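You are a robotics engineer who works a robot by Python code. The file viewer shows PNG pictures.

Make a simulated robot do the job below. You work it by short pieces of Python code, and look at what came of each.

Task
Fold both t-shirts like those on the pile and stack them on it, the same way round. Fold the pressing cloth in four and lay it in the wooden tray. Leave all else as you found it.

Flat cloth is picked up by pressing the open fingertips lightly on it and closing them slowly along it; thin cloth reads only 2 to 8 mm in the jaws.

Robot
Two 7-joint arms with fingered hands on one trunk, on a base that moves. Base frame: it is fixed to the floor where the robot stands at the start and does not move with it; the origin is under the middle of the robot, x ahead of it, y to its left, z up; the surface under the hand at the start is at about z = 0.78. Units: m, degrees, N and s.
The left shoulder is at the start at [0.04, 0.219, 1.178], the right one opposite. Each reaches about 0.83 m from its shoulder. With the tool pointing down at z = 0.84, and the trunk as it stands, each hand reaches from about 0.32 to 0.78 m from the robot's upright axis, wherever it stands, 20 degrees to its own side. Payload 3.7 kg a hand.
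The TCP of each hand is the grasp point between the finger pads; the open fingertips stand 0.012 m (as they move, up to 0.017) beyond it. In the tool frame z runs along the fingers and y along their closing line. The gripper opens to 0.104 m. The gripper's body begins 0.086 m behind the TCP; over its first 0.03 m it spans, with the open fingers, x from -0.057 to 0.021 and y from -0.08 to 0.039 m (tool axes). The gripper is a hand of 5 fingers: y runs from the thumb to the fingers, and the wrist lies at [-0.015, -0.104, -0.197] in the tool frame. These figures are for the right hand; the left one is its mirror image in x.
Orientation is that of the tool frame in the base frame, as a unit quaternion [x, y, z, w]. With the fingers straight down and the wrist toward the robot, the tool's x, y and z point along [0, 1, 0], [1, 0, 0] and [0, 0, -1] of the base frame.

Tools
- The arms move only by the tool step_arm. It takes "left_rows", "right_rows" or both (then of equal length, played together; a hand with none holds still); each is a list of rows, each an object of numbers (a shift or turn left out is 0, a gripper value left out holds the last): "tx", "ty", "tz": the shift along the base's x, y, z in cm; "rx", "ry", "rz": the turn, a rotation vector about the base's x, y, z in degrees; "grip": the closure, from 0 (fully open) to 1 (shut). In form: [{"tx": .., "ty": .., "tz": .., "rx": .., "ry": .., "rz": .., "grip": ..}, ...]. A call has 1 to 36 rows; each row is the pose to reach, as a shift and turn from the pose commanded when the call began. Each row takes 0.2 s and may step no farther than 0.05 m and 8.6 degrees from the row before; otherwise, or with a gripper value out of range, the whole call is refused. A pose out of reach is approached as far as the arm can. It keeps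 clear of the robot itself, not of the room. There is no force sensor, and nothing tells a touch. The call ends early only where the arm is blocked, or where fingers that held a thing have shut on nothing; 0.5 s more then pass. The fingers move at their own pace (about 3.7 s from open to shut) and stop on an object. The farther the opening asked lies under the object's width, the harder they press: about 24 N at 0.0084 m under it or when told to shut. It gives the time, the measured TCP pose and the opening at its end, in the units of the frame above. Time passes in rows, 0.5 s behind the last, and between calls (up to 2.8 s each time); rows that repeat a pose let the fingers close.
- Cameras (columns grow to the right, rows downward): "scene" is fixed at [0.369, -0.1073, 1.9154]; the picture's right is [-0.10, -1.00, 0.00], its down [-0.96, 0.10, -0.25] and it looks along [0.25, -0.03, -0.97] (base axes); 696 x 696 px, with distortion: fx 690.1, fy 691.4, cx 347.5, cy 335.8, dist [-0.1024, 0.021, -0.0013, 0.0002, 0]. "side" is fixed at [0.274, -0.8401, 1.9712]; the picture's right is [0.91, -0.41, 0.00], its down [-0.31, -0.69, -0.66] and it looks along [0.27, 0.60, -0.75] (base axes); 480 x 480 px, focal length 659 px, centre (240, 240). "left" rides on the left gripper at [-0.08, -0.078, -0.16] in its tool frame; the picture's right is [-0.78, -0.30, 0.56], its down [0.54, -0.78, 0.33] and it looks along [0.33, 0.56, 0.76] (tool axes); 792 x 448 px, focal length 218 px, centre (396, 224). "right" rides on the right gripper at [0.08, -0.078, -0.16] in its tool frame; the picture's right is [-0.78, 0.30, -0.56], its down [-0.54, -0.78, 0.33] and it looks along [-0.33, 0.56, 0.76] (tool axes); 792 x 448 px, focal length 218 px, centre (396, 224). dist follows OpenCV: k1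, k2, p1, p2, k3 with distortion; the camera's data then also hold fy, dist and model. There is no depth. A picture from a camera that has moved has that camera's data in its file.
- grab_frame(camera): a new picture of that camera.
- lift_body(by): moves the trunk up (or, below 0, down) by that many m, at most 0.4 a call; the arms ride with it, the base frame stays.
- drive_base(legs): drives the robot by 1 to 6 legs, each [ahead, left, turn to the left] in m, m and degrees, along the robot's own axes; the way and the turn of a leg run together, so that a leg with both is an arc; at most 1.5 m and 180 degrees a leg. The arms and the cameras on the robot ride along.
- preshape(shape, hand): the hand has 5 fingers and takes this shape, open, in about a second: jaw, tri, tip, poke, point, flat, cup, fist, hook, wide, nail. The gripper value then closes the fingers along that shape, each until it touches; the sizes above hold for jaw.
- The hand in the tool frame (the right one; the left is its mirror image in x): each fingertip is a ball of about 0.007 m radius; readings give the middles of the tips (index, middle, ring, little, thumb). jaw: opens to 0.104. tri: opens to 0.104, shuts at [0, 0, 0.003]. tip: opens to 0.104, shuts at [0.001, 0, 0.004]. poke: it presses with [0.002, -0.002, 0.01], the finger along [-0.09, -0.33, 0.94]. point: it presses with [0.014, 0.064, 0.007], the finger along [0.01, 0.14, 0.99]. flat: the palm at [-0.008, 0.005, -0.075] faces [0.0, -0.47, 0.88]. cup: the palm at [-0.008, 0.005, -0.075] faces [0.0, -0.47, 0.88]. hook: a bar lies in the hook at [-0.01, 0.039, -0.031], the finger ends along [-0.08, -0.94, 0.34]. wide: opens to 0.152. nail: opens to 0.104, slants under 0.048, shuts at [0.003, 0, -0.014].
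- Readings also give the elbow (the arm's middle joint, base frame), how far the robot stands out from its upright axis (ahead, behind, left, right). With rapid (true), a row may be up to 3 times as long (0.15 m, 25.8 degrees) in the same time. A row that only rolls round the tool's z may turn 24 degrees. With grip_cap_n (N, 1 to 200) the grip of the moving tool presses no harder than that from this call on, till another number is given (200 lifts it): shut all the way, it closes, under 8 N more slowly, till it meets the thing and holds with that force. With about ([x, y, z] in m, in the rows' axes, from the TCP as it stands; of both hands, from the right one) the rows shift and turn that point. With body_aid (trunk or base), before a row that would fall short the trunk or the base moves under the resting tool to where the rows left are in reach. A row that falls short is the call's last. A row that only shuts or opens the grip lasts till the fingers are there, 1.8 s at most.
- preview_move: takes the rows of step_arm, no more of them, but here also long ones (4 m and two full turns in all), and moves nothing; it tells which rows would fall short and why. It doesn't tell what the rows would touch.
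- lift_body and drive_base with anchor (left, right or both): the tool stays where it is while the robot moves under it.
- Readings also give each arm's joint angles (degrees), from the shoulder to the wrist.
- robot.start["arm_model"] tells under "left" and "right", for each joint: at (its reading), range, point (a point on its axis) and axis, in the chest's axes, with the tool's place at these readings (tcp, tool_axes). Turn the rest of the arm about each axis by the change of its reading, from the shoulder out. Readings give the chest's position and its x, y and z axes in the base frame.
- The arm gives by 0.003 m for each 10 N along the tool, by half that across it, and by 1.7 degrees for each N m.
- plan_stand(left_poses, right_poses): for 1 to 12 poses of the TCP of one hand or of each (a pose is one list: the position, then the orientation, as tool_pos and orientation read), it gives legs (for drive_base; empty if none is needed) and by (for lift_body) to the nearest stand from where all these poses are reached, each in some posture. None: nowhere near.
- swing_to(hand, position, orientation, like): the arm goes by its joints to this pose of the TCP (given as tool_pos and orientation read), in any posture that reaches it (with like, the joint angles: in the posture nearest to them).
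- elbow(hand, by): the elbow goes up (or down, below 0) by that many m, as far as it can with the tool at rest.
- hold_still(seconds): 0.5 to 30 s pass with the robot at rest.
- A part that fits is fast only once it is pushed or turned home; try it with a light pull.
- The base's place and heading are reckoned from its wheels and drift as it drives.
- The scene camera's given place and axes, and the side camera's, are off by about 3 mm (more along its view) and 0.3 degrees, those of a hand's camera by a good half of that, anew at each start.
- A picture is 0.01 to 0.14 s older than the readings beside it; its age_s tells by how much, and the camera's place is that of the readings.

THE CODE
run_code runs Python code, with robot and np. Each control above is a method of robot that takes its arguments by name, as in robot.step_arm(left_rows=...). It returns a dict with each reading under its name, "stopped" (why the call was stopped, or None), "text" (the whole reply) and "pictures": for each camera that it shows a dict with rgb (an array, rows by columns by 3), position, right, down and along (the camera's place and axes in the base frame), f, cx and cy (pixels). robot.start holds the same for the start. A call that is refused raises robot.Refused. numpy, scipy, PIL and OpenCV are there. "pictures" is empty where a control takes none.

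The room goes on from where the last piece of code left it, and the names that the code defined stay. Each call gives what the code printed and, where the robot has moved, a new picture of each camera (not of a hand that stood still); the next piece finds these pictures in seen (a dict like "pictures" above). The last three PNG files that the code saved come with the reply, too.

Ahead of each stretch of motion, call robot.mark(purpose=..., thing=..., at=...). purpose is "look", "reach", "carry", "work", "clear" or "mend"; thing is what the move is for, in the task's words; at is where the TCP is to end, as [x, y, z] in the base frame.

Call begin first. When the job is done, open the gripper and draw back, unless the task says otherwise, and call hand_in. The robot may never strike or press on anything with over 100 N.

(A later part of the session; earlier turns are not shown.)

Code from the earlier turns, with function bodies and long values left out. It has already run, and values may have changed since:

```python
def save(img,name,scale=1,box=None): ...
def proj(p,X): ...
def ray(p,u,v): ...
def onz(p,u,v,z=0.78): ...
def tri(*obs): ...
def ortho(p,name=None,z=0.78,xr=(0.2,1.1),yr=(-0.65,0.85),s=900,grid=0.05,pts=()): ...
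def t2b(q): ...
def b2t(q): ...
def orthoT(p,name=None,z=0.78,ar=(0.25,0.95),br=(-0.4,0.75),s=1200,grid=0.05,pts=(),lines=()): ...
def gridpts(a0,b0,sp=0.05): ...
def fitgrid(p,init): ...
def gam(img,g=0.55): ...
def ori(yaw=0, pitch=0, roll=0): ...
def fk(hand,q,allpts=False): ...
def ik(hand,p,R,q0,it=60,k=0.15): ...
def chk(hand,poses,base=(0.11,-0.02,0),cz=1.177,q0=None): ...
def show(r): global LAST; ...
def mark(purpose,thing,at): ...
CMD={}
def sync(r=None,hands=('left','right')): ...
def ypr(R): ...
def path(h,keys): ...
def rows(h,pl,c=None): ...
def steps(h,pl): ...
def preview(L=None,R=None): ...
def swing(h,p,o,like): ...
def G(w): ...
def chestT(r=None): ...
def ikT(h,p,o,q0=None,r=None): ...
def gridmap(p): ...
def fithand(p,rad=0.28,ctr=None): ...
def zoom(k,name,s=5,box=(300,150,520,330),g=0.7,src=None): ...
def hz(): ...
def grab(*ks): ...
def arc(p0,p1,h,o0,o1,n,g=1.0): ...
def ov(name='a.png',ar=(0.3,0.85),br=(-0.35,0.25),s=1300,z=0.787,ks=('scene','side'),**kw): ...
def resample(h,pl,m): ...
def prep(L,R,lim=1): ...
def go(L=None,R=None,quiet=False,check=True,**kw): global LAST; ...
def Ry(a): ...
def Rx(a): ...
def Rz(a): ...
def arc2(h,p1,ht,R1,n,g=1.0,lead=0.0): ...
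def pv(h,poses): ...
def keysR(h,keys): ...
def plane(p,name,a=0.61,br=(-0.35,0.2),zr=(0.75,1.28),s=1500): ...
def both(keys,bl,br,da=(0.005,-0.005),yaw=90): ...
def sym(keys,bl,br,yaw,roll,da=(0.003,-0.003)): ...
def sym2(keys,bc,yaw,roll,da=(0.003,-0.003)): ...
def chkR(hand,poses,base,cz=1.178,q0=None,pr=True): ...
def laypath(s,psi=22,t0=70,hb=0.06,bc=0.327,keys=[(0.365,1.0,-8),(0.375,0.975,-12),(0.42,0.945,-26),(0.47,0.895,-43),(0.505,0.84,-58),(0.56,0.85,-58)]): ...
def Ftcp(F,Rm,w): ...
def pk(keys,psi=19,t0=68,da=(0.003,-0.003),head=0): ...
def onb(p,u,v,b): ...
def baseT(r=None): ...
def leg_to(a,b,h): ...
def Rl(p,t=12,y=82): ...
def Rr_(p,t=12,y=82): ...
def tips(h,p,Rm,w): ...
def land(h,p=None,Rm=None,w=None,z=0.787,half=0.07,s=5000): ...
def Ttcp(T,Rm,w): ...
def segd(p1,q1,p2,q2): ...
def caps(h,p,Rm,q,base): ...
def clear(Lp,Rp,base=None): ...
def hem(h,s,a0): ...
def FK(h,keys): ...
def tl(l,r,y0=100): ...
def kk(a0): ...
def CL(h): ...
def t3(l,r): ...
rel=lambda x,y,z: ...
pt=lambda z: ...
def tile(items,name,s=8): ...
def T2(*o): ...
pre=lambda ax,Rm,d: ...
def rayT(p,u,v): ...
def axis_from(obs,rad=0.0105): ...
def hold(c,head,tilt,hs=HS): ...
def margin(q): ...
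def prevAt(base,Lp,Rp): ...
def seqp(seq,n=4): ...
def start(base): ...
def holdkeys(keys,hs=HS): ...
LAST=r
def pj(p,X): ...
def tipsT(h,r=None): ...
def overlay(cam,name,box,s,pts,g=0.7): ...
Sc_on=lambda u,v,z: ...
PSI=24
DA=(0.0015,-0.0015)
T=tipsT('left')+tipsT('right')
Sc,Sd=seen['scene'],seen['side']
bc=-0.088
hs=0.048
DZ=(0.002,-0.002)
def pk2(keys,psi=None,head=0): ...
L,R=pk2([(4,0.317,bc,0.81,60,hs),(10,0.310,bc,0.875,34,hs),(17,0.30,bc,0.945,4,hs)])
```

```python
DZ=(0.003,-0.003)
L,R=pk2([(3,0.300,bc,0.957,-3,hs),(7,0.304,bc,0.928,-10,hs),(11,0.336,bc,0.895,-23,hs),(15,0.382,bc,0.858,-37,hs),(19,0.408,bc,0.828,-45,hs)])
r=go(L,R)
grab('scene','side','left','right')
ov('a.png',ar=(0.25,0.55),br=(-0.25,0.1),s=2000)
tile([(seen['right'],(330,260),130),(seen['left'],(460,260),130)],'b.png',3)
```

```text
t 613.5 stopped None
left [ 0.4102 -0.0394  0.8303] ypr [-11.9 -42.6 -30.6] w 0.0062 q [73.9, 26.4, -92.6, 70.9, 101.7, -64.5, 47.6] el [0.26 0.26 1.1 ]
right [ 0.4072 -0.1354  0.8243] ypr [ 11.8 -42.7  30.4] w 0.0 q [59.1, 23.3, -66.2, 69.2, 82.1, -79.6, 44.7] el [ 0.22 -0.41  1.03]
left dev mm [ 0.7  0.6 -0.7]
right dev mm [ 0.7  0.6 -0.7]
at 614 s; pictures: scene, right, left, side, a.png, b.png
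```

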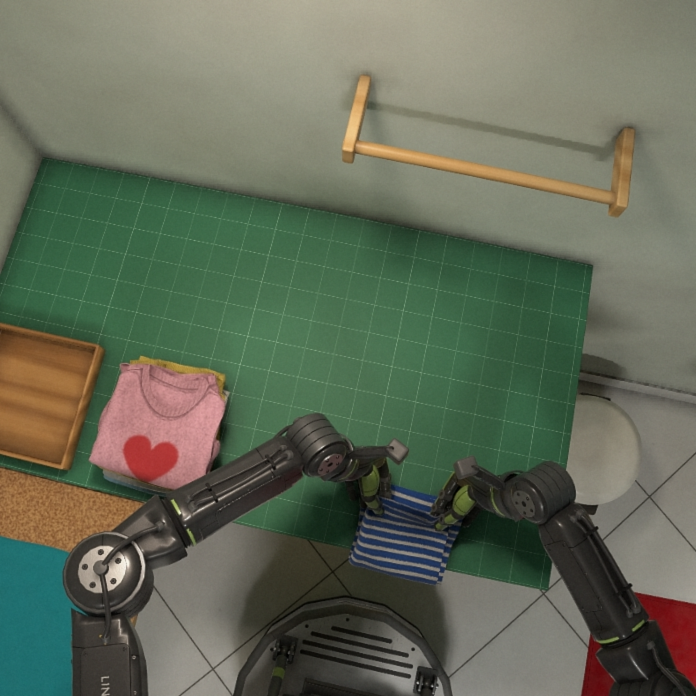

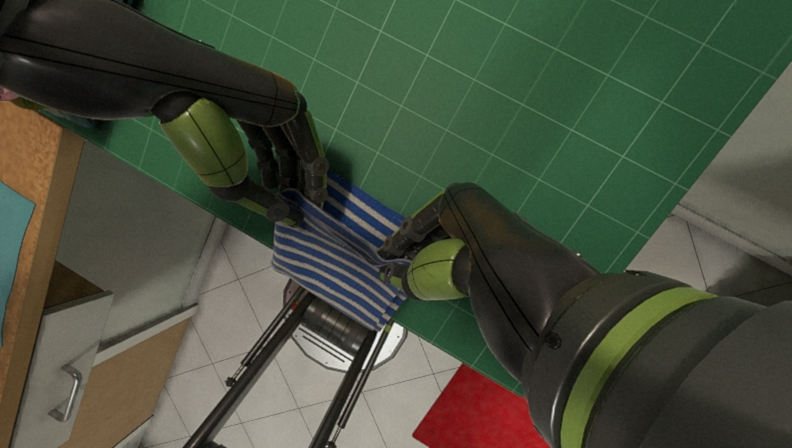

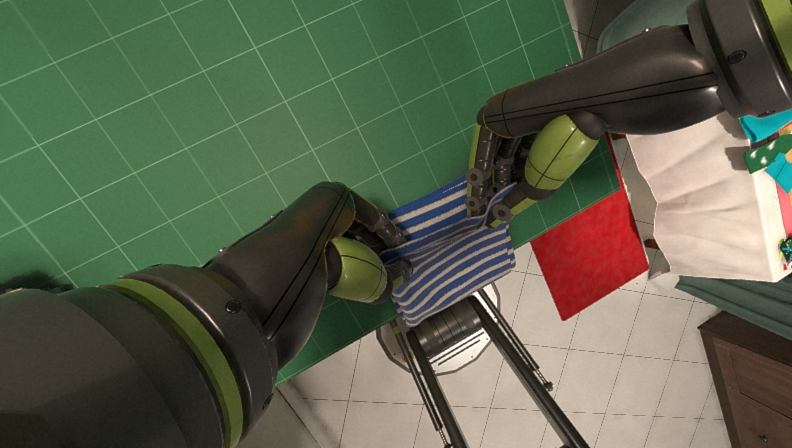

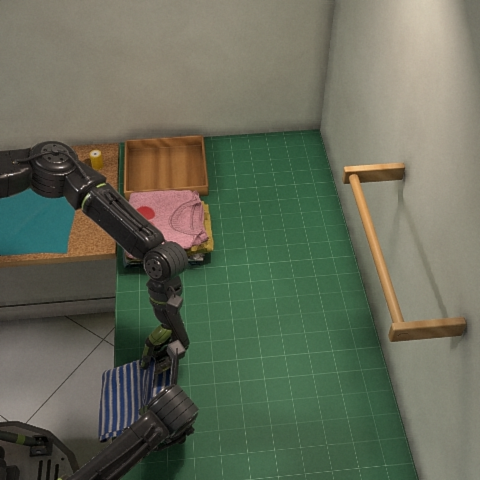

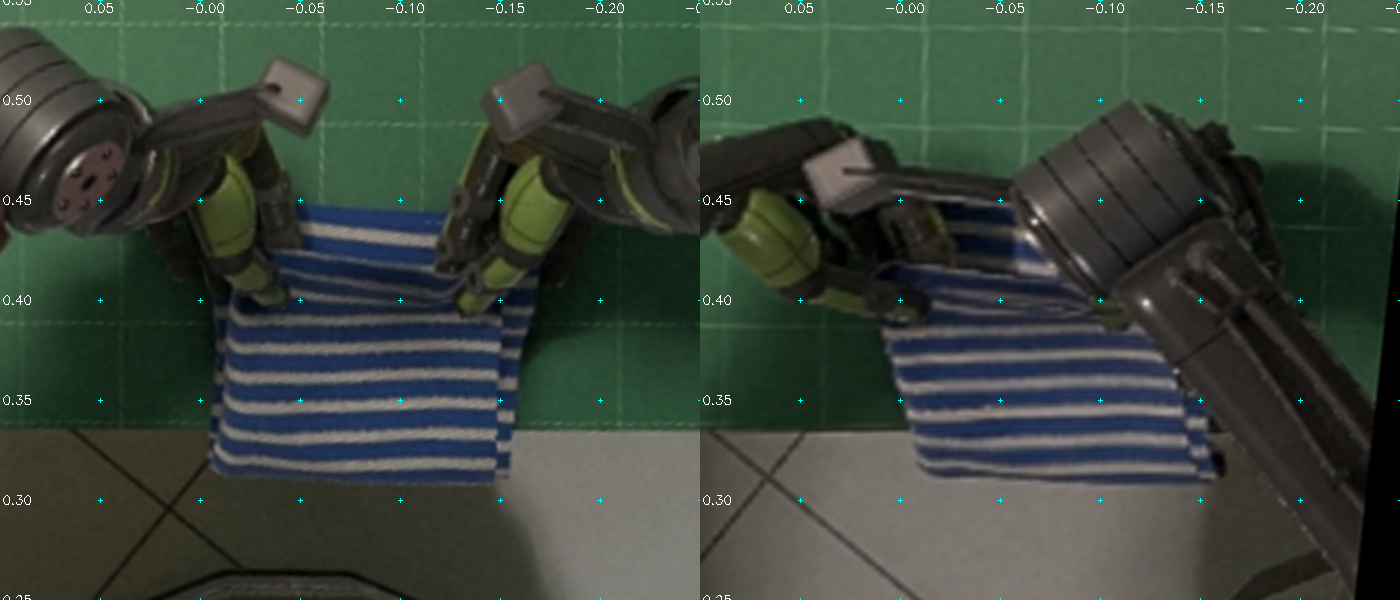

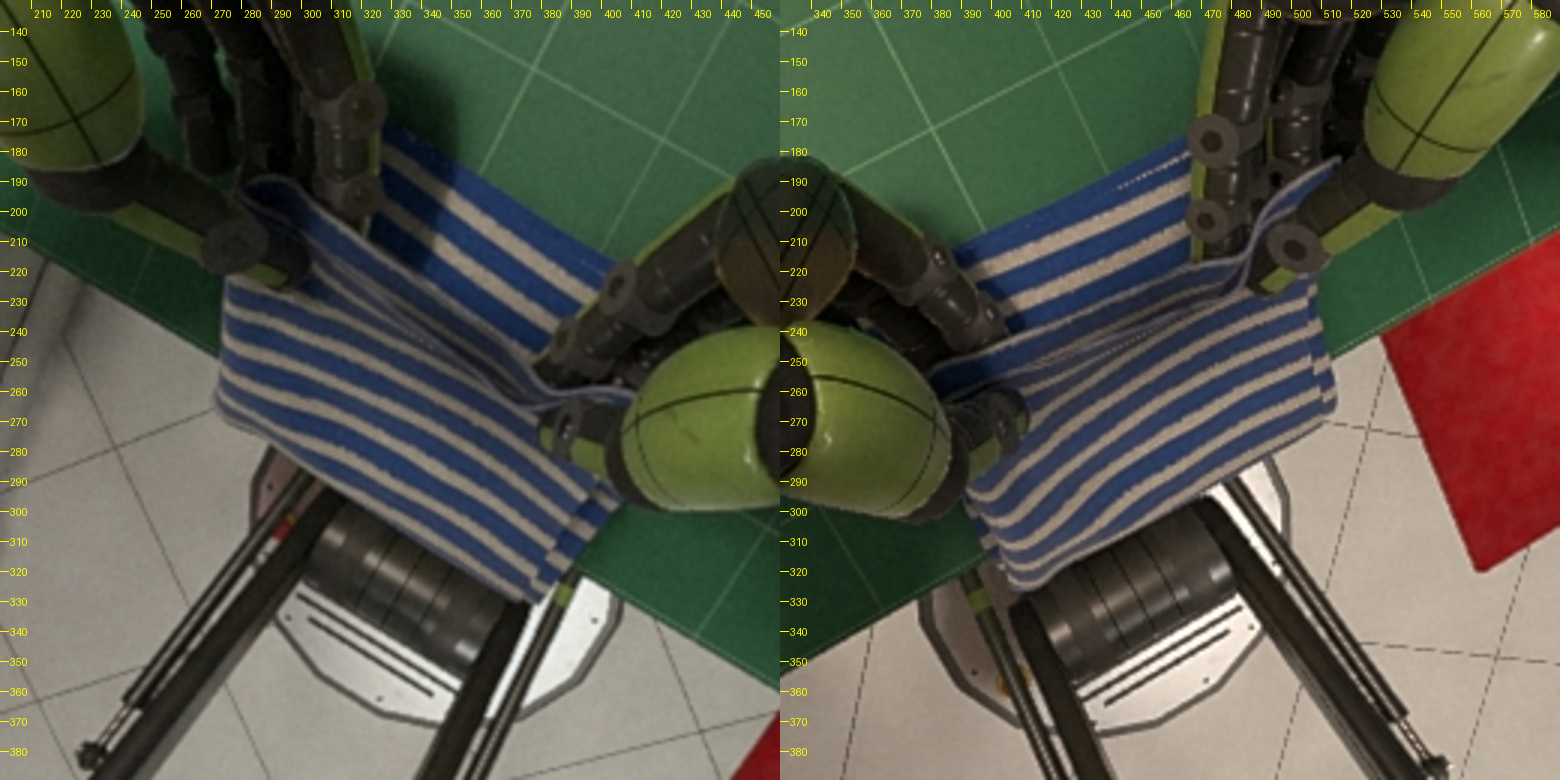

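```python
DA=(0.0005,-0.0005)
L,R=pk2([(5,0.428,bc+0.001,0.808,-50,hs)])
for h,P in (('left',L),('right',R)):
    p,Rm,g=P[-1]; print(h,[(p+Rm@np.array(t)).round(3).tolist() for t in LAST[h+'_fingertips']], 'y',Rm[:,1].round(2),'z',Rm[:,2].round(2))
T=tipsT('left')+tipsT('right')
overlay('scene','a.png',(330,450,500,600),7,T)
```

```text
left [[0.434, -0.047, 0.804], [0.43, -0.031, 0.799], [0.426, -0.015, 0.797], [0.433, 0.004, 0.797], [0.424, -0.039, 0.815]] y [ 0.66 -0.15 -0.74] z [-0.73 -0.38 -0.57]
right [[0.429, -0.125, 0.802], [0.424, -0.144, 0.795], [0.422, -0.16, 0.798], [0.43, -0.177, 0.795], [0.42, -0.136, 0.808]] y [ 0.66  0.15 -0.74] z [-0.73  0.38 -0.57]
at 614 s; pictures: a.png
```

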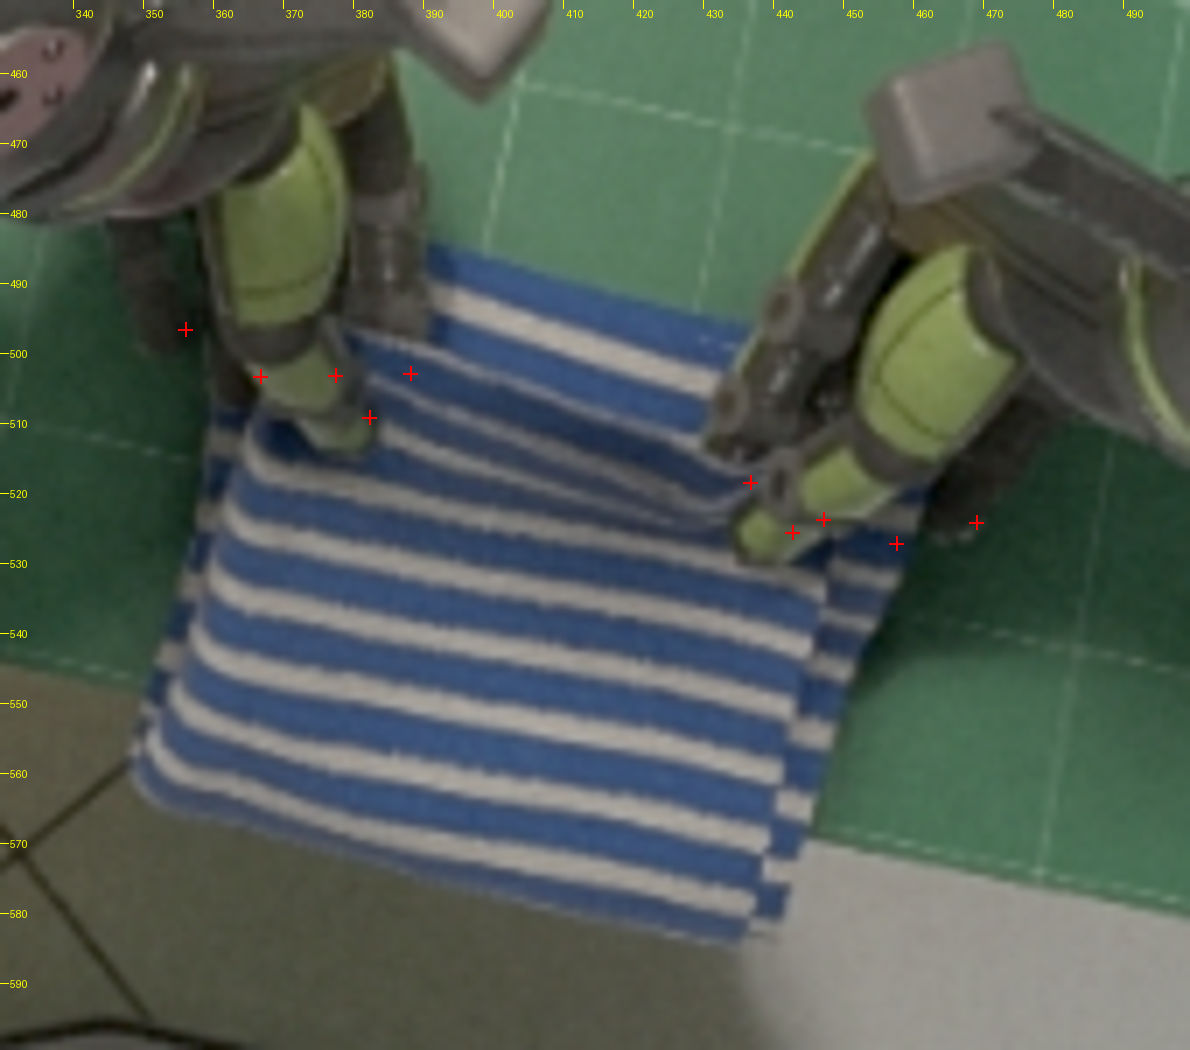

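```python
DA=(-0.001,0.001)
L,R=pk2([(5,0.4295,bc+0.002,0.807,-50,hs)])
r=go(L,R,quiet=True)
mark('clear','pressing cloth',(0.48,bc,0.87))
paths={}
for h,s in (('left',1),('right',-1)):
    c=CMD[h]; p,Rm=c['p'],c['R']; y=Rm[:,1]
    p1=p-0.009*y
    paths[h]=keysR(h,[(2,p-0.004*y,Rm,G(0.012)),(5,p1,Rm,G(0.021)),(9,p1+[0.032,s*0.008,0.008],Rm,G(0.023)),(14,p1+[0.045,s*0.03,0.075],Ry(-16)@Rm,G(0.03))])
r=go(paths['left'],paths['right'])
grab('scene','side','left','right')
ov('a.png',ar=(0.27,0.50),br=(-0.22,0.05),s=2800)
ov('b.png',ar=(0.27,0.50),br=(-0.22,0.05),s=2800,ks=('left','right'))
```

```text
t 619.0 stopped None
left [ 0.4674 -0.0066  0.8914] ypr [-10.2 -32.  -27.8] w 0.0307 q [81.0, 30.1, -91.0, 71.2, 99.9, -64.0, 43.6] el [0.26 0.28 1.13]
right [ 0.4703 -0.1652  0.8846] ypr [ 10.3 -32.2  27.9] w 0.0304 q [66.9, 25.4, -65.0, 66.9, 82.0, -78.0, 39.4] el [ 0.24 -0.42  1.07]
left dev mm [-0.1  0.  -0.2]
right dev mm [ 0.7  0.1 -1. ]
at 619 s; pictures: scene, right, left, side, a.png, b.png
```

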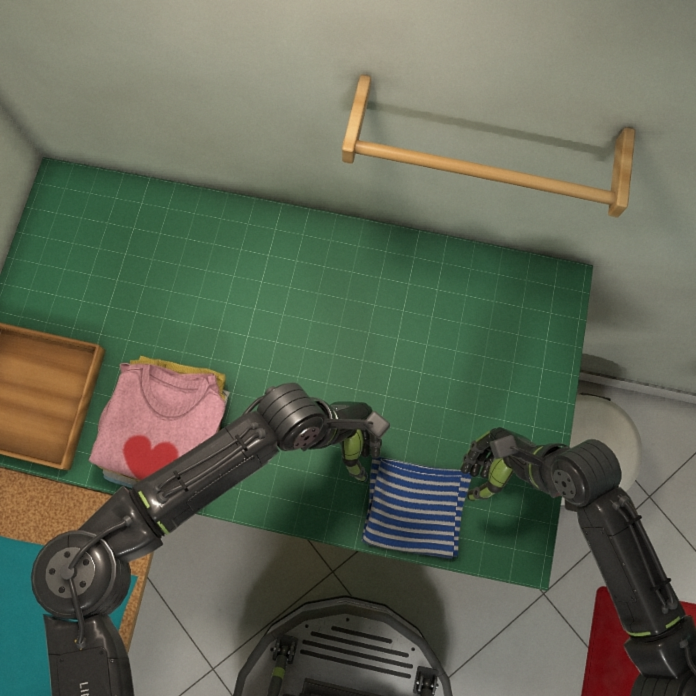

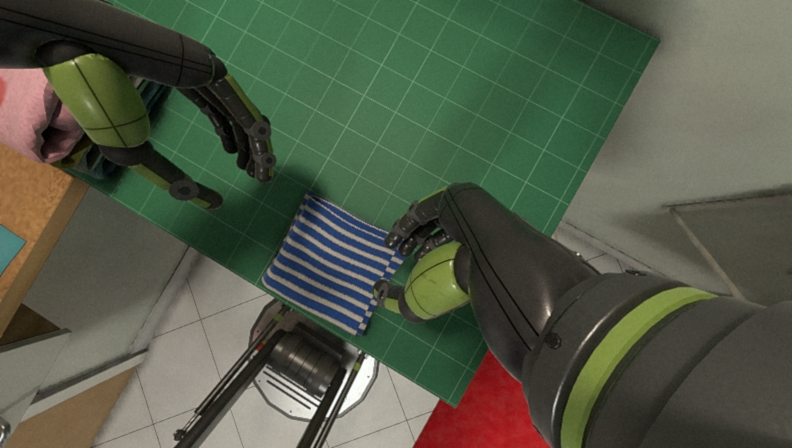

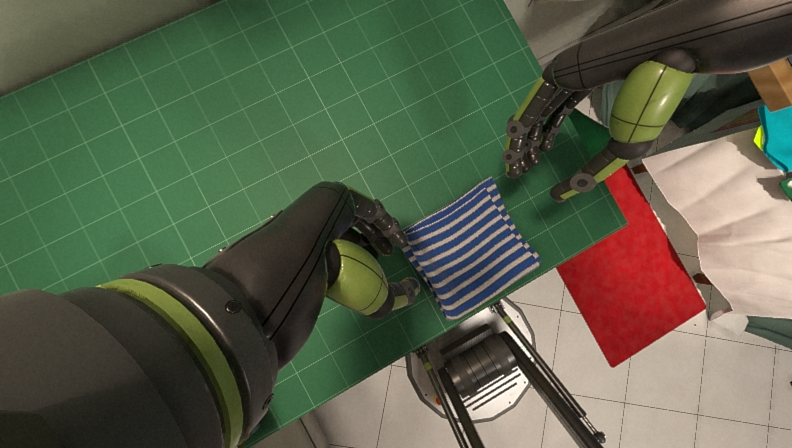

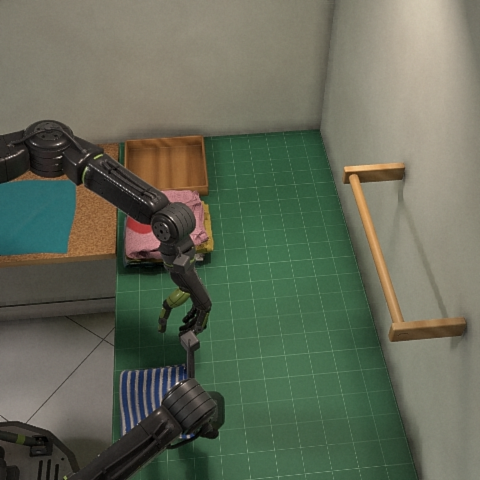

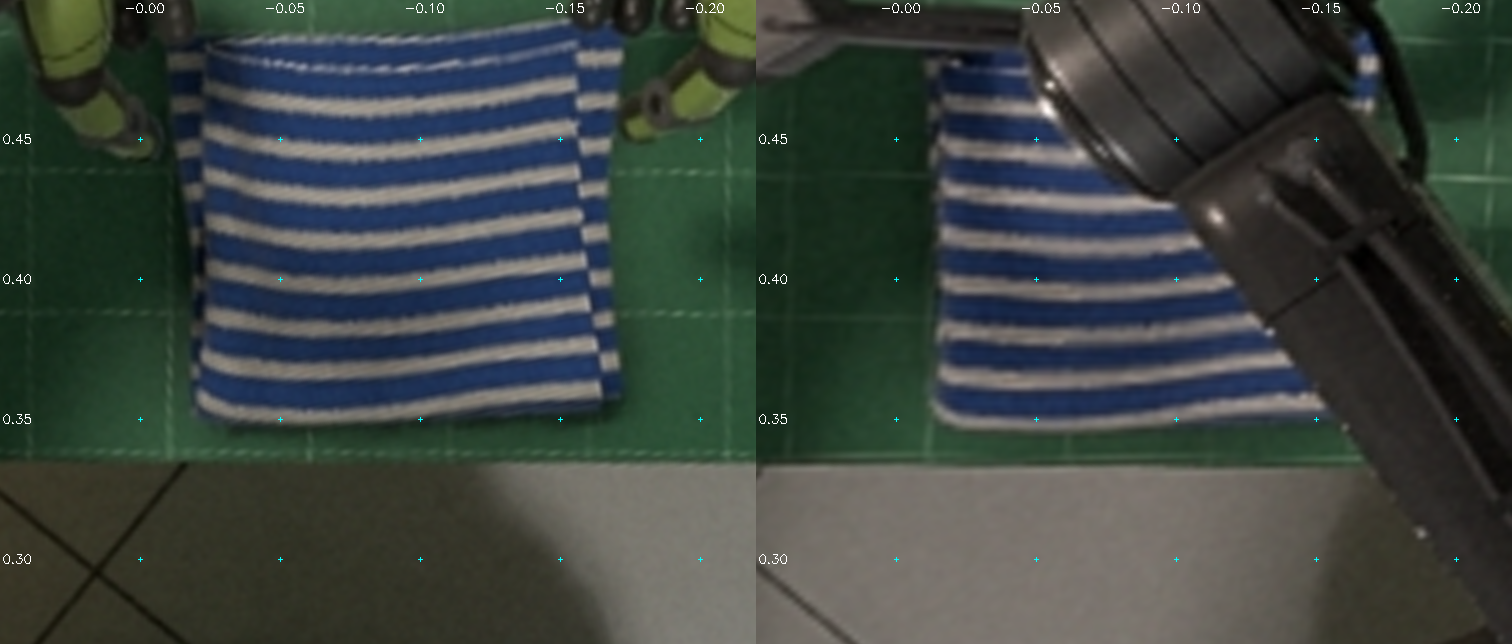

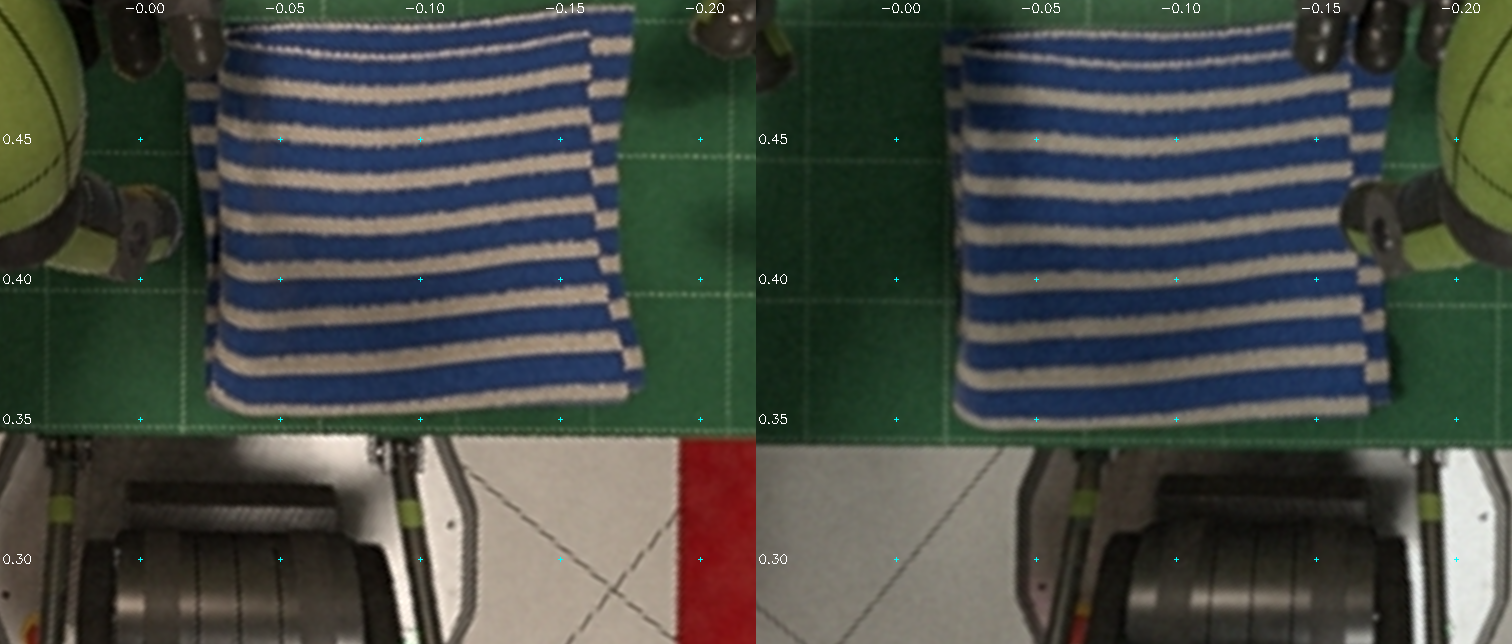

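```python
def lo(psi,tilt,head=0,t0=68): return Rz(head)@Ry(t0-tilt)@ori(-psi,t0,0)
def short(t): return [x[:260] for x in t.split('\n') if 'fingertips' not in x and x][:3]
for bcl in (-0.097,0.0):
  for psi in (0,6,12,18):
    P=keysR('left',[(6,(0.40,0.03,0.95),ori(-10,10,-10)),(12,(0.29,bcl+0.02,0.87),lo(psi,55)),(16,(0.28,bcl,0.79),lo(psi,68)),(18,(0.324,bcl,0.79),lo(psi,68)),(21,(0.335,bcl+0.01,0.86),lo(psi,50)),(26,(0.385,bcl+0.1,1.0),lo(psi,20))])
    Q=keysR('right',[(6,(0.45,-0.30,0.95),ori(10,0,10)),(26,(0.45,-0.30,0.95),ori(10,0,10))])
    print(bcl,psi,short(robot.preview_move(left_rows=rows('left',P),right_rows=rows('right',Q))['text']))
ov('a.png',ar=(0.30,0.64),br=(0.38,0.76),s=2000,z=0.825)
```

```text
-0.097 0 ['every row is in reach']
-0.097 6 ['every row is in reach']
-0.097 12 ['every row is in reach']
-0.097 18 ['every row is in reach']
0.0 0 ['every row is in reach']
0.0 6 ['every row is in reach']
0.0 12 ['every row is in reach']
0.0 18 ['every row is in reach']
at 619 s; pictures: scene, side, a.png
```

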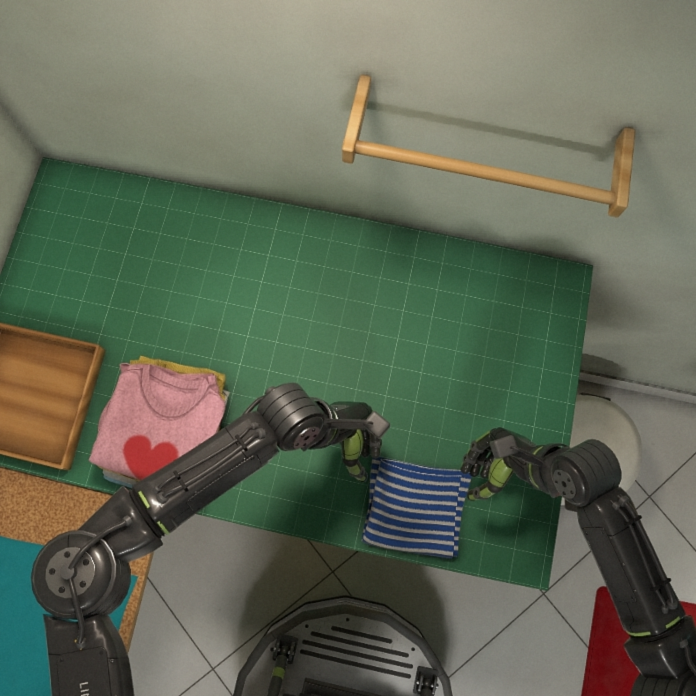

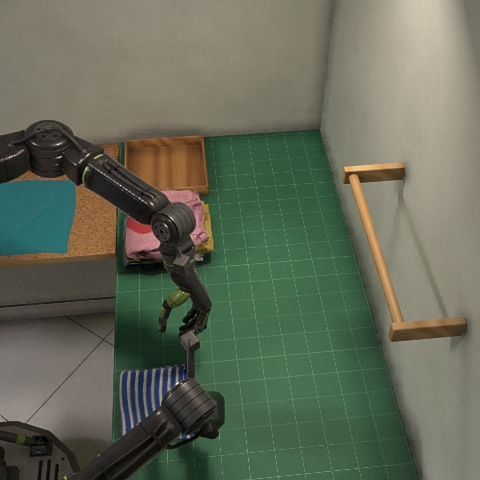

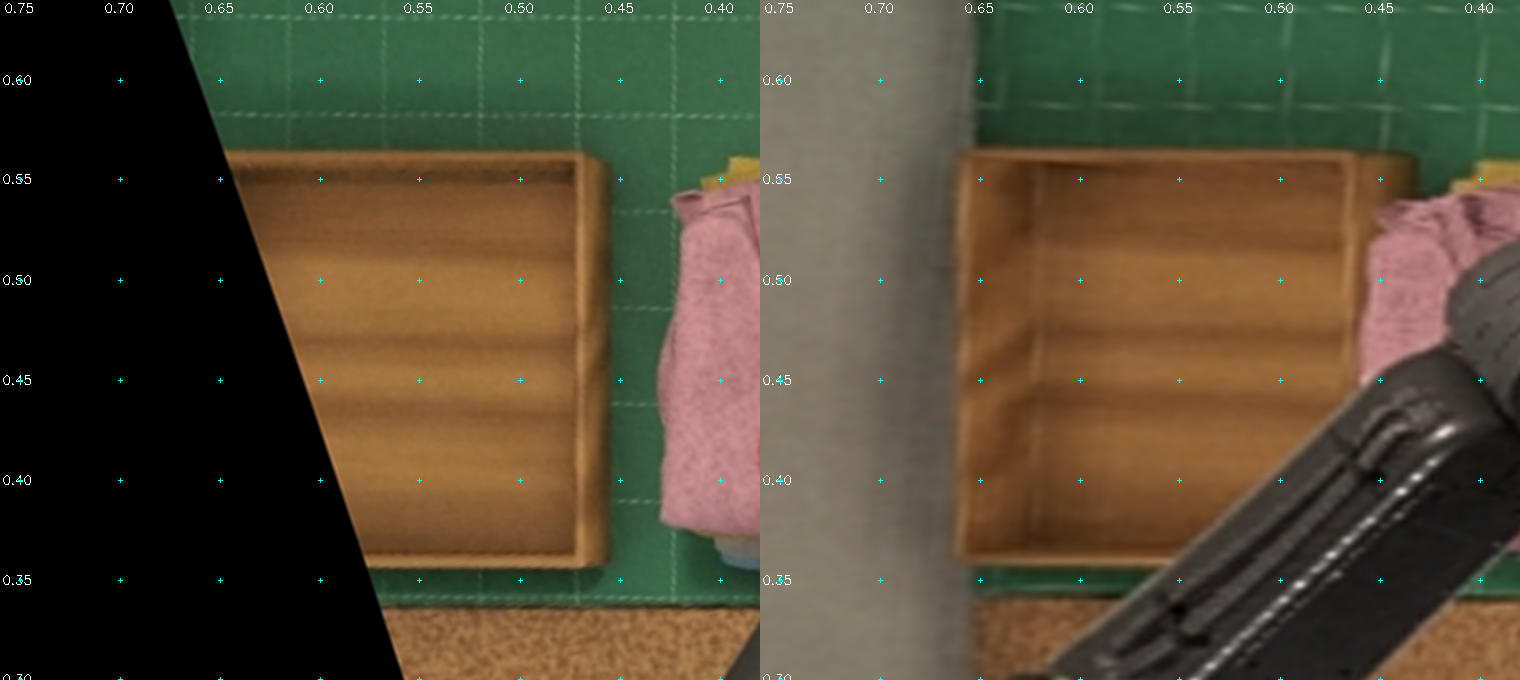

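```python
bt=0.565
for base in ((0.126,0.052,17.4),(0.06,0.03,20),(0.0,0.03,20),(0.06,0.02,30)):
  Hh=Rz(base[2]); c0=np.array([base[0],base[1],0])
  for nm,ks in (('back',[((0.50,bt,0.96),45),((0.48,bt,0.90),42),((0.44,bt,0.85),32),((0.408,bt,0.815),20),((0.385,bt,0.89),15)]),('fwd',[((0.41,bt,0.96),-20),((0.43,bt,0.90),-30),((0.48,bt,0.85),-30),((0.515,bt,0.815),-22),((0.53,bt,0.89),-15)])):
    P=[(c0+Hh@np.array([0.47,0.05,1.02]),Hh@lo(6,25),1.0),(c0+Hh@np.array([0.48,0.2,1.02]),Hh@lo(6,25,-base[2]/2),1.0)]+[(np.array(p),lo(6,t),1.0) for p,t in ks]
    Q=[(c0+Hh@np.array([0.45,-0.25,0.98]),Hh@ori(10,0,10),1.0)]*len(P)
    o=chkR('left',[(x[0],x[1]) for x in P],base,pr=False)
    els=[(Hh@fk('left',x[0],True)[2][3]+c0+[0,0,1.178]).round(2).tolist() for x in o[2:]]
    print(base,nm,short(prevAt(base,P,Q)),els[0],els[3],o[5][0].round())
```

```text
(0.126, 0.052, 17.4) back ['every row is in reach'] [0.03, 0.58, 1.16] [0.03, 0.58, 1.17] [ 107.   87. -145.  103. -115.   -9.  170.]
(0.126, 0.052, 17.4) fwd ['every row is in reach'] [0.09, 0.59, 1.16] [0.21, 0.56, 1.08] [ 61.  51. -68.  66.  82. -67.  -7.]
(0.06, 0.03, 20) back ['every row is in reach'] [0.01, 0.56, 1.09] [0.0, 0.56, 1.12] [ 57.  74. -90.  87. -15.  10.  95.]
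(0.06, 0.03, 20) fwd ['every row is in reach'] [0.09, 0.56, 1.16] [0.24, 0.46, 1.09] [ 71.  26. -62.  22.  78. -70. -29.]
(0.0, 0.03, 20) back ['every row is in reach'] [0.01, 0.55, 1.1] [-0.0, 0.56, 1.12] [  68.   64. -101.   77.  -11.   10.   97.]
(0.0, 0.03, 20) fwd ['left hand would fall short: row 5, 6, 7 (row 5: the arm is stretched; short by 0.043 m and 0.0 degrees; no clear posture reaches the last pose from here; it does with the base 0.1 m ahead and 0.0 to the left; it does with the tool turned by [2.0, -30.0, -3.0] '] [0.09, 0.54, 1.16] [0.22, 0.41, 1.11] [ 75.  15. -69.   4.  85. -66. -35.]
(0.06, 0.02, 30) back ['every row is in reach'] [0.02, 0.54, 1.11] [-0.0, 0.54, 1.11] [  70.   59. -102.   76.  -18.   14.  100.]
(0.06, 0.02, 30) fwd ['left hand would fall short: row 5, 6, 7 (row 5: joint 4 at its end (1 is at the shoulder); short by 0.033 m and 0.0 degrees; no clear posture reaches the last pose from here; it does with the base 0.1 m ahead and 0.0 to the left; it does with the tool turned b'] [0.1, 0.53, 1.16] [0.21, 0.43, 1.1] [ 73.  14. -71.  18.  83. -67. -30.]
at 619 s; pictures: scene, side
```

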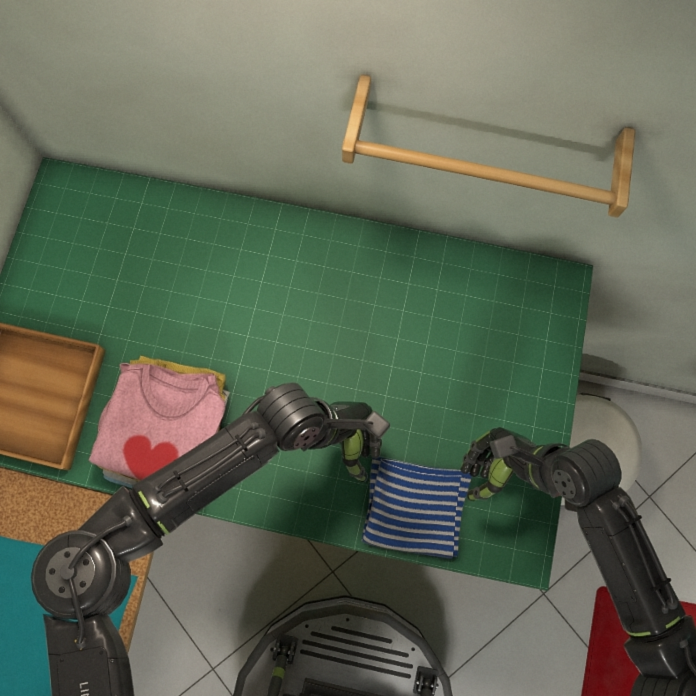

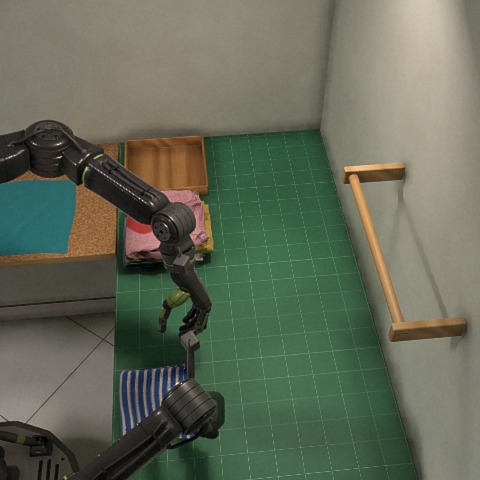

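```python
Rd=ori(4,-5,8); bcl=-0.097; PS=6
Rk=keysR('right',[(6,(0.436,-0.105,0.835),ori(6,-10,12),G(0.03)),(11,(0.428,-0.092,0.7965),Rd,G(0.03)),(12,(0.428,-0.092,0.796),Rd),(20,(0.384,-0.092,0.796),Rd)])
Lk=keysR('left',[(6,(0.41,0.06,0.925),ori(-12,5,-16),G(0.04)),(13,(0.30,0.0,0.875),lo(14,48),G(0.05)),(20,(0.268,bcl+0.01,0.792),lo(PS,68),G(0.052))])
clear(Lk[1::2],Rk[1::2])
print(short(robot.preview_move(left_rows=rows('left',Lk),right_rows=rows('right',Rk))['text']))
for i in range(8,20,2):
    p,Rm,g=Lk[i]; print(i,p.round(3),(p+Rm@np.array([0,-0.033,0.003])).round(3))
```

```text
0 0.104 ('fing', 'fing') err 0.000 0.000 | 1 0.103 ('cam', 'cam') err 0.000 0.000 | 2 0.105 ('hand', 'cam') err 0.000 0.000 | 3 0.075 ('fing', 'cam') err 0.000 0.000 | 4 0.053 ('fing', 'cam') err 0.000 0.000 | 5 0.061 ('fing', 'cam') err 0.000 0.000 | 6 0.075 ('fing', 'cam') err 0.000 0.000 | 7 0.079 ('fing', 'fing') err 0.000 0.000 | 8 0.061 ('fing', 'fing') err 0.000 0.000 | 9 0.056 ('fing', 'fing') err 0.000 0.000 | ['every row is in reach']
8 [0.36  0.044 0.912] [0.332 0.049 0.895]
10 [0.324 0.022 0.894] [0.3   0.026 0.871]
12 [0.3   0.    0.875] [0.28  0.002 0.848]
14 [ 0.286 -0.028  0.849] [ 0.271 -0.026  0.82 ]
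16 [ 0.275 -0.06   0.818] [ 0.263 -0.059  0.787]
18 [ 0.269 -0.083  0.796] [ 0.259 -0.082  0.764]
at 619 s; pictures: scene, side
```

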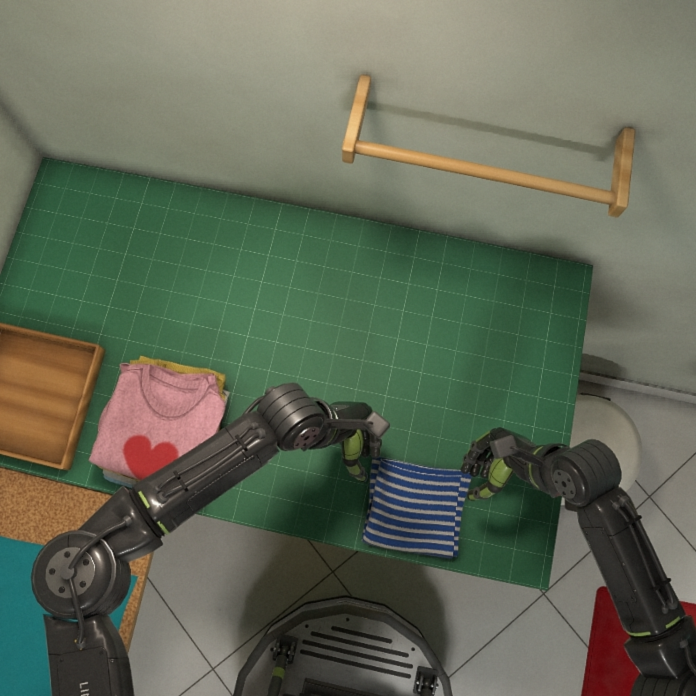

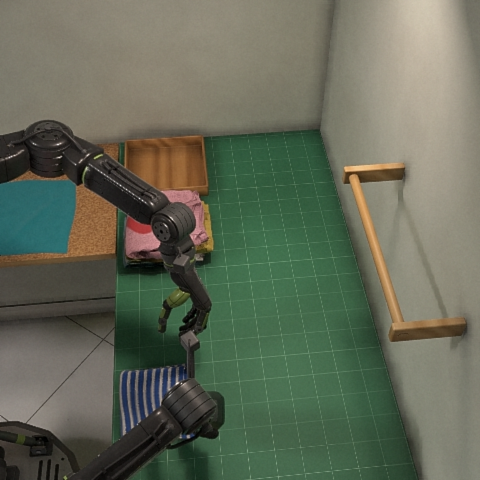

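```python
mark('work','pressing cloth: slide its fold over the table edge',(0.384,-0.092,0.796))
r=go(Lk,Rk)
grab('scene','side','left','right')
ov('a.png',ar=(0.25,0.50),br=(-0.22,0.05),s=2800)
tile([(seen['left'],(430,260),110),(seen['right'],(370,280),110)],'b.png',3)
```

```text
t 623.7 stopped None
left [ 0.2677 -0.0866  0.7924] ypr [-6.1 68.2 -0. ] w 0.051 q [22.8, 17.2, -105.8, 90.8, -84.4, -99.1, 109.3] el [0.09 0.22 0.89]
right [ 0.3859 -0.0917  0.7973] ypr [ 4.3 -4.6  8.2] w 0.0307 q [54.9, 25.3, -81.6, 103.1, 28.5, -73.0, 77.6] el [ 0.21 -0.42  1.01]
left dev mm [-0.3  0.4  0.4]
right dev mm [1.9 0.3 1.3]
at 624 s; pictures: scene, right, left, side, a.png, b.png
```

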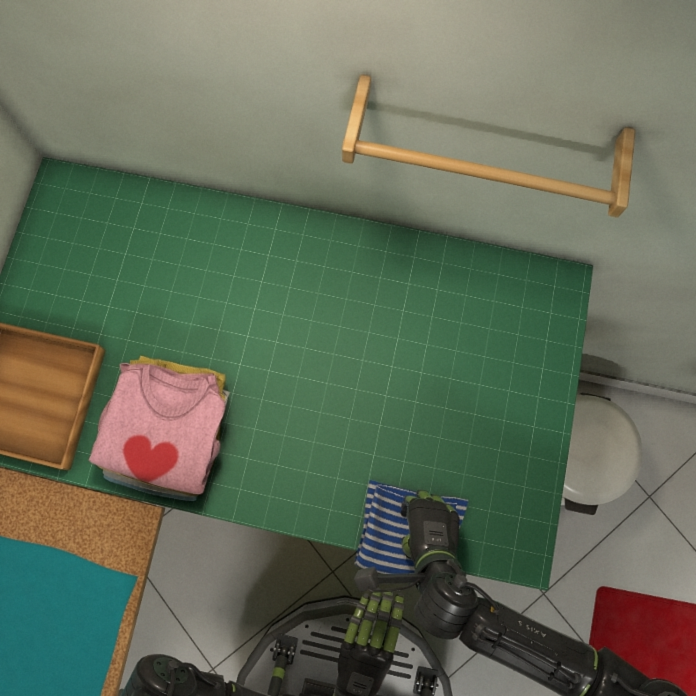

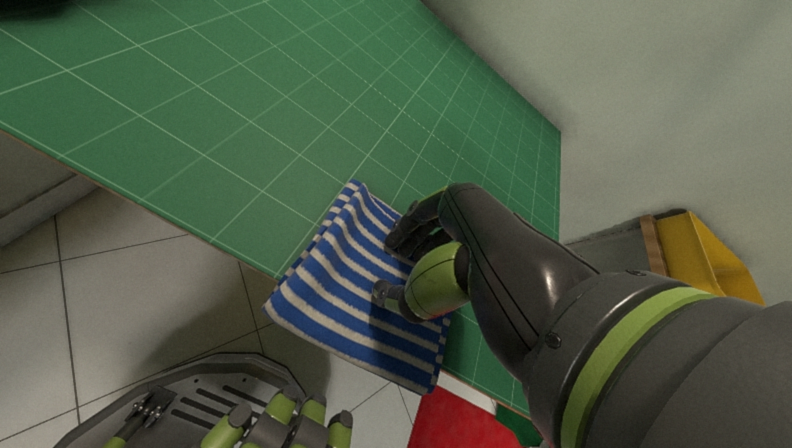

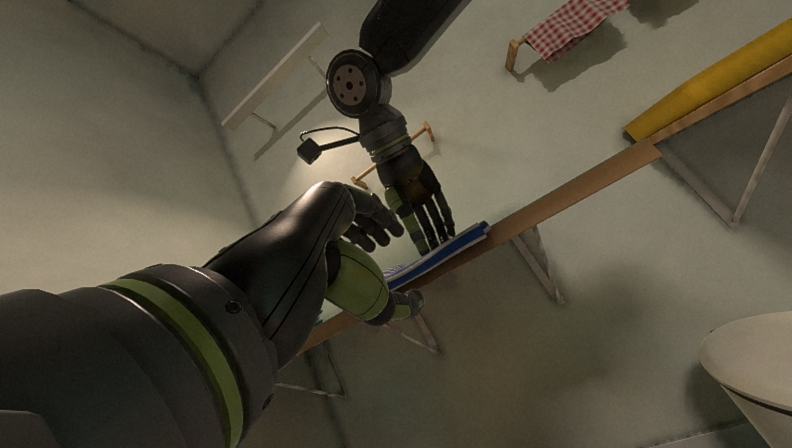

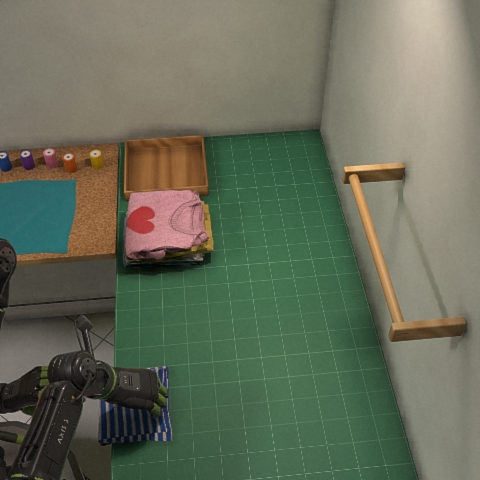

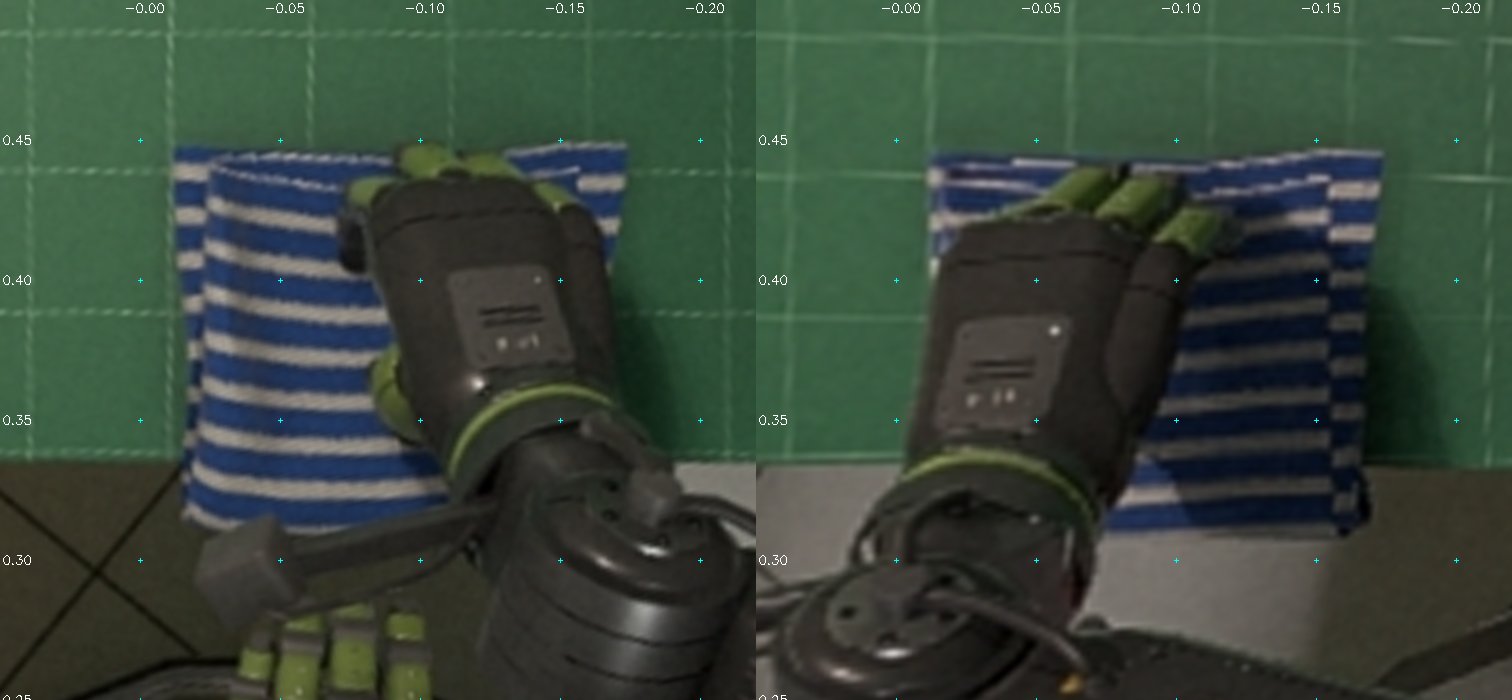

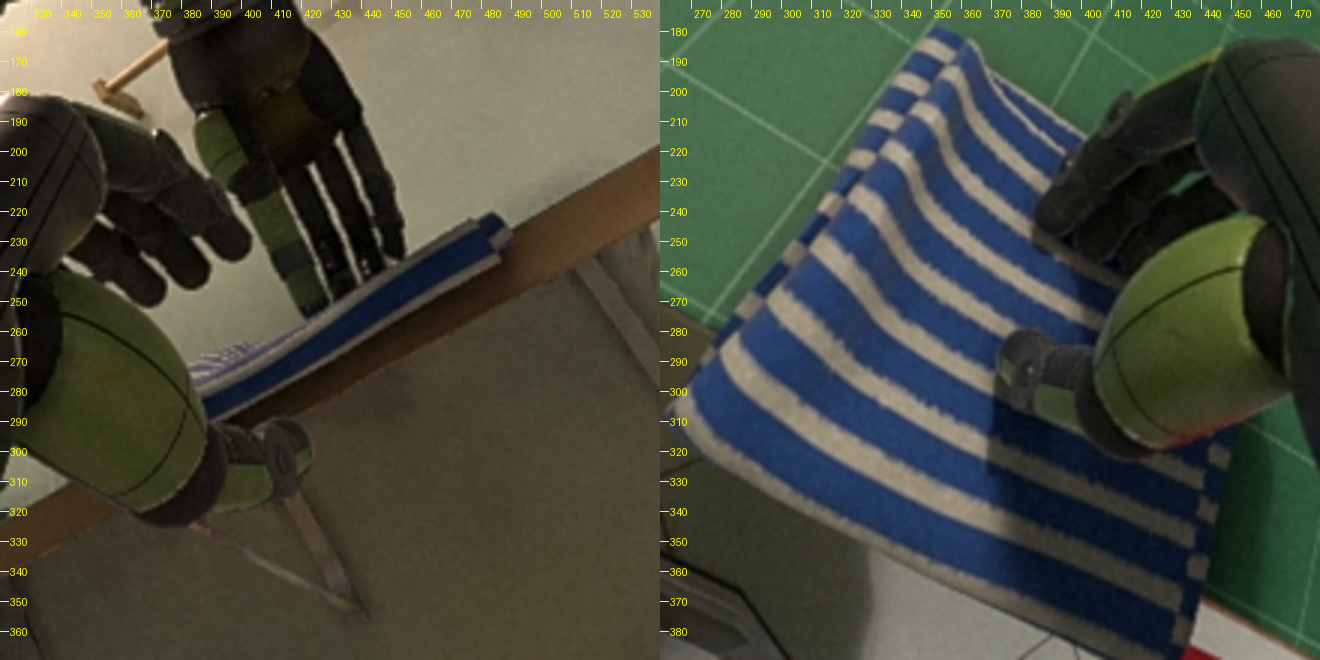

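```python
for u,v in ((430,270.5),(425,254),(484,236),(478,223)):
    o,d=rayT(seen['left'],u,v); print((o+d*(0.314-o[0])/d[0]).round(4))
o,d=rayT(seen['left'],520,207); print('table top',(o+d*(0.336-o[0])/d[0]).round(4))
Rc=lo(PS,68)
Rk=keysR('right',[(3,(0.386,-0.094,0.822),Rd),(9,(0.42,-0.19,0.92),ori(6,0,10)),(15,(0.40,-0.29,0.97),ori(8,5,8),G(0.06)),(17,(0.40,-0.29,0.97),ori(8,5,8),G(0.07))])
Lk=keysR('left',[(4,(0.292,bcl,0.786),Rc,G(0.05)),(8,(0.3265,bcl,0.785),Rc,G(0.046)),(11,(0.3265,bcl,0.7865),Rc,G(0.028)),(15,(0.3265,bcl,0.7865),Rc,1.0),(17,(0.3265,bcl,0.7865),Rc,1.0)])
clear(Lk[1::3],Rk[1::3])
mark('reach','pressing cloth: its fold',(0.3265,bcl,0.7865))
r=go(Lk,Rk,grip_cap_n=14)
print(r['left_fingertips'])
grab('scene','side','left','right')
ov('a.png',ar=(0.25,0.50),br=(-0.22,0.05),s=2800)
tile([(seen['left'],(410,260),80)],'b.png',5)
```

```text
[ 0.314  -0.0952  0.7745]
[ 0.314  -0.0994  0.7918]
[ 0.314  -0.1595  0.778 ]
[ 0.314  -0.1616  0.7917]
table top [ 0.336  -0.2063  0.7853]
0 0.051 ('fing', 'fing') err 0.000 0.000 | 1 0.057 ('fing', 'fing') err 0.000 0.000 | 2 0.109 ('fing', 'fing') err 0.000 0.000 | 3 0.164 ('fing', 'fing') err 0.000 0.000 | 4 0.212 ('fing', 'fing') err 0.000 0.000 | 5 0.216 ('fing', 'fing') err 0.000 0.000 | t 628.7 stopped None
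left [ 0.3259 -0.0975  0.7888] ypr [-6.5 68.4  0.5] w 0.0 q [26.7, 15.1, -101.6, 84.6, -80.2, -93.1, 113.5] el [0.11 0.2  0.9 ]
right [ 0.4006 -0.2898  0.9697] ypr [8.2 4.9 8.1] w 0.0682 q [65.6, 63.8, -66.1, 122.9, 54.7, -63.8, 54.3] el [ 0.1  -0.58  1.12]
left dev mm [-0.6 -0.5  2.3]
right dev mm [ 0.6  0.2 -0.3]
[[-0.0116, 0.0007, 0.0042], [0.0111, 0.0053, 0.0055], [0.0284, 0.0017, 0.0008], [0.0427, 0.0026, -0.012], [0.0016, -0.01, 0.0041]]
at 629 s; pictures: scene, right, left, side, a.png, b.png
```

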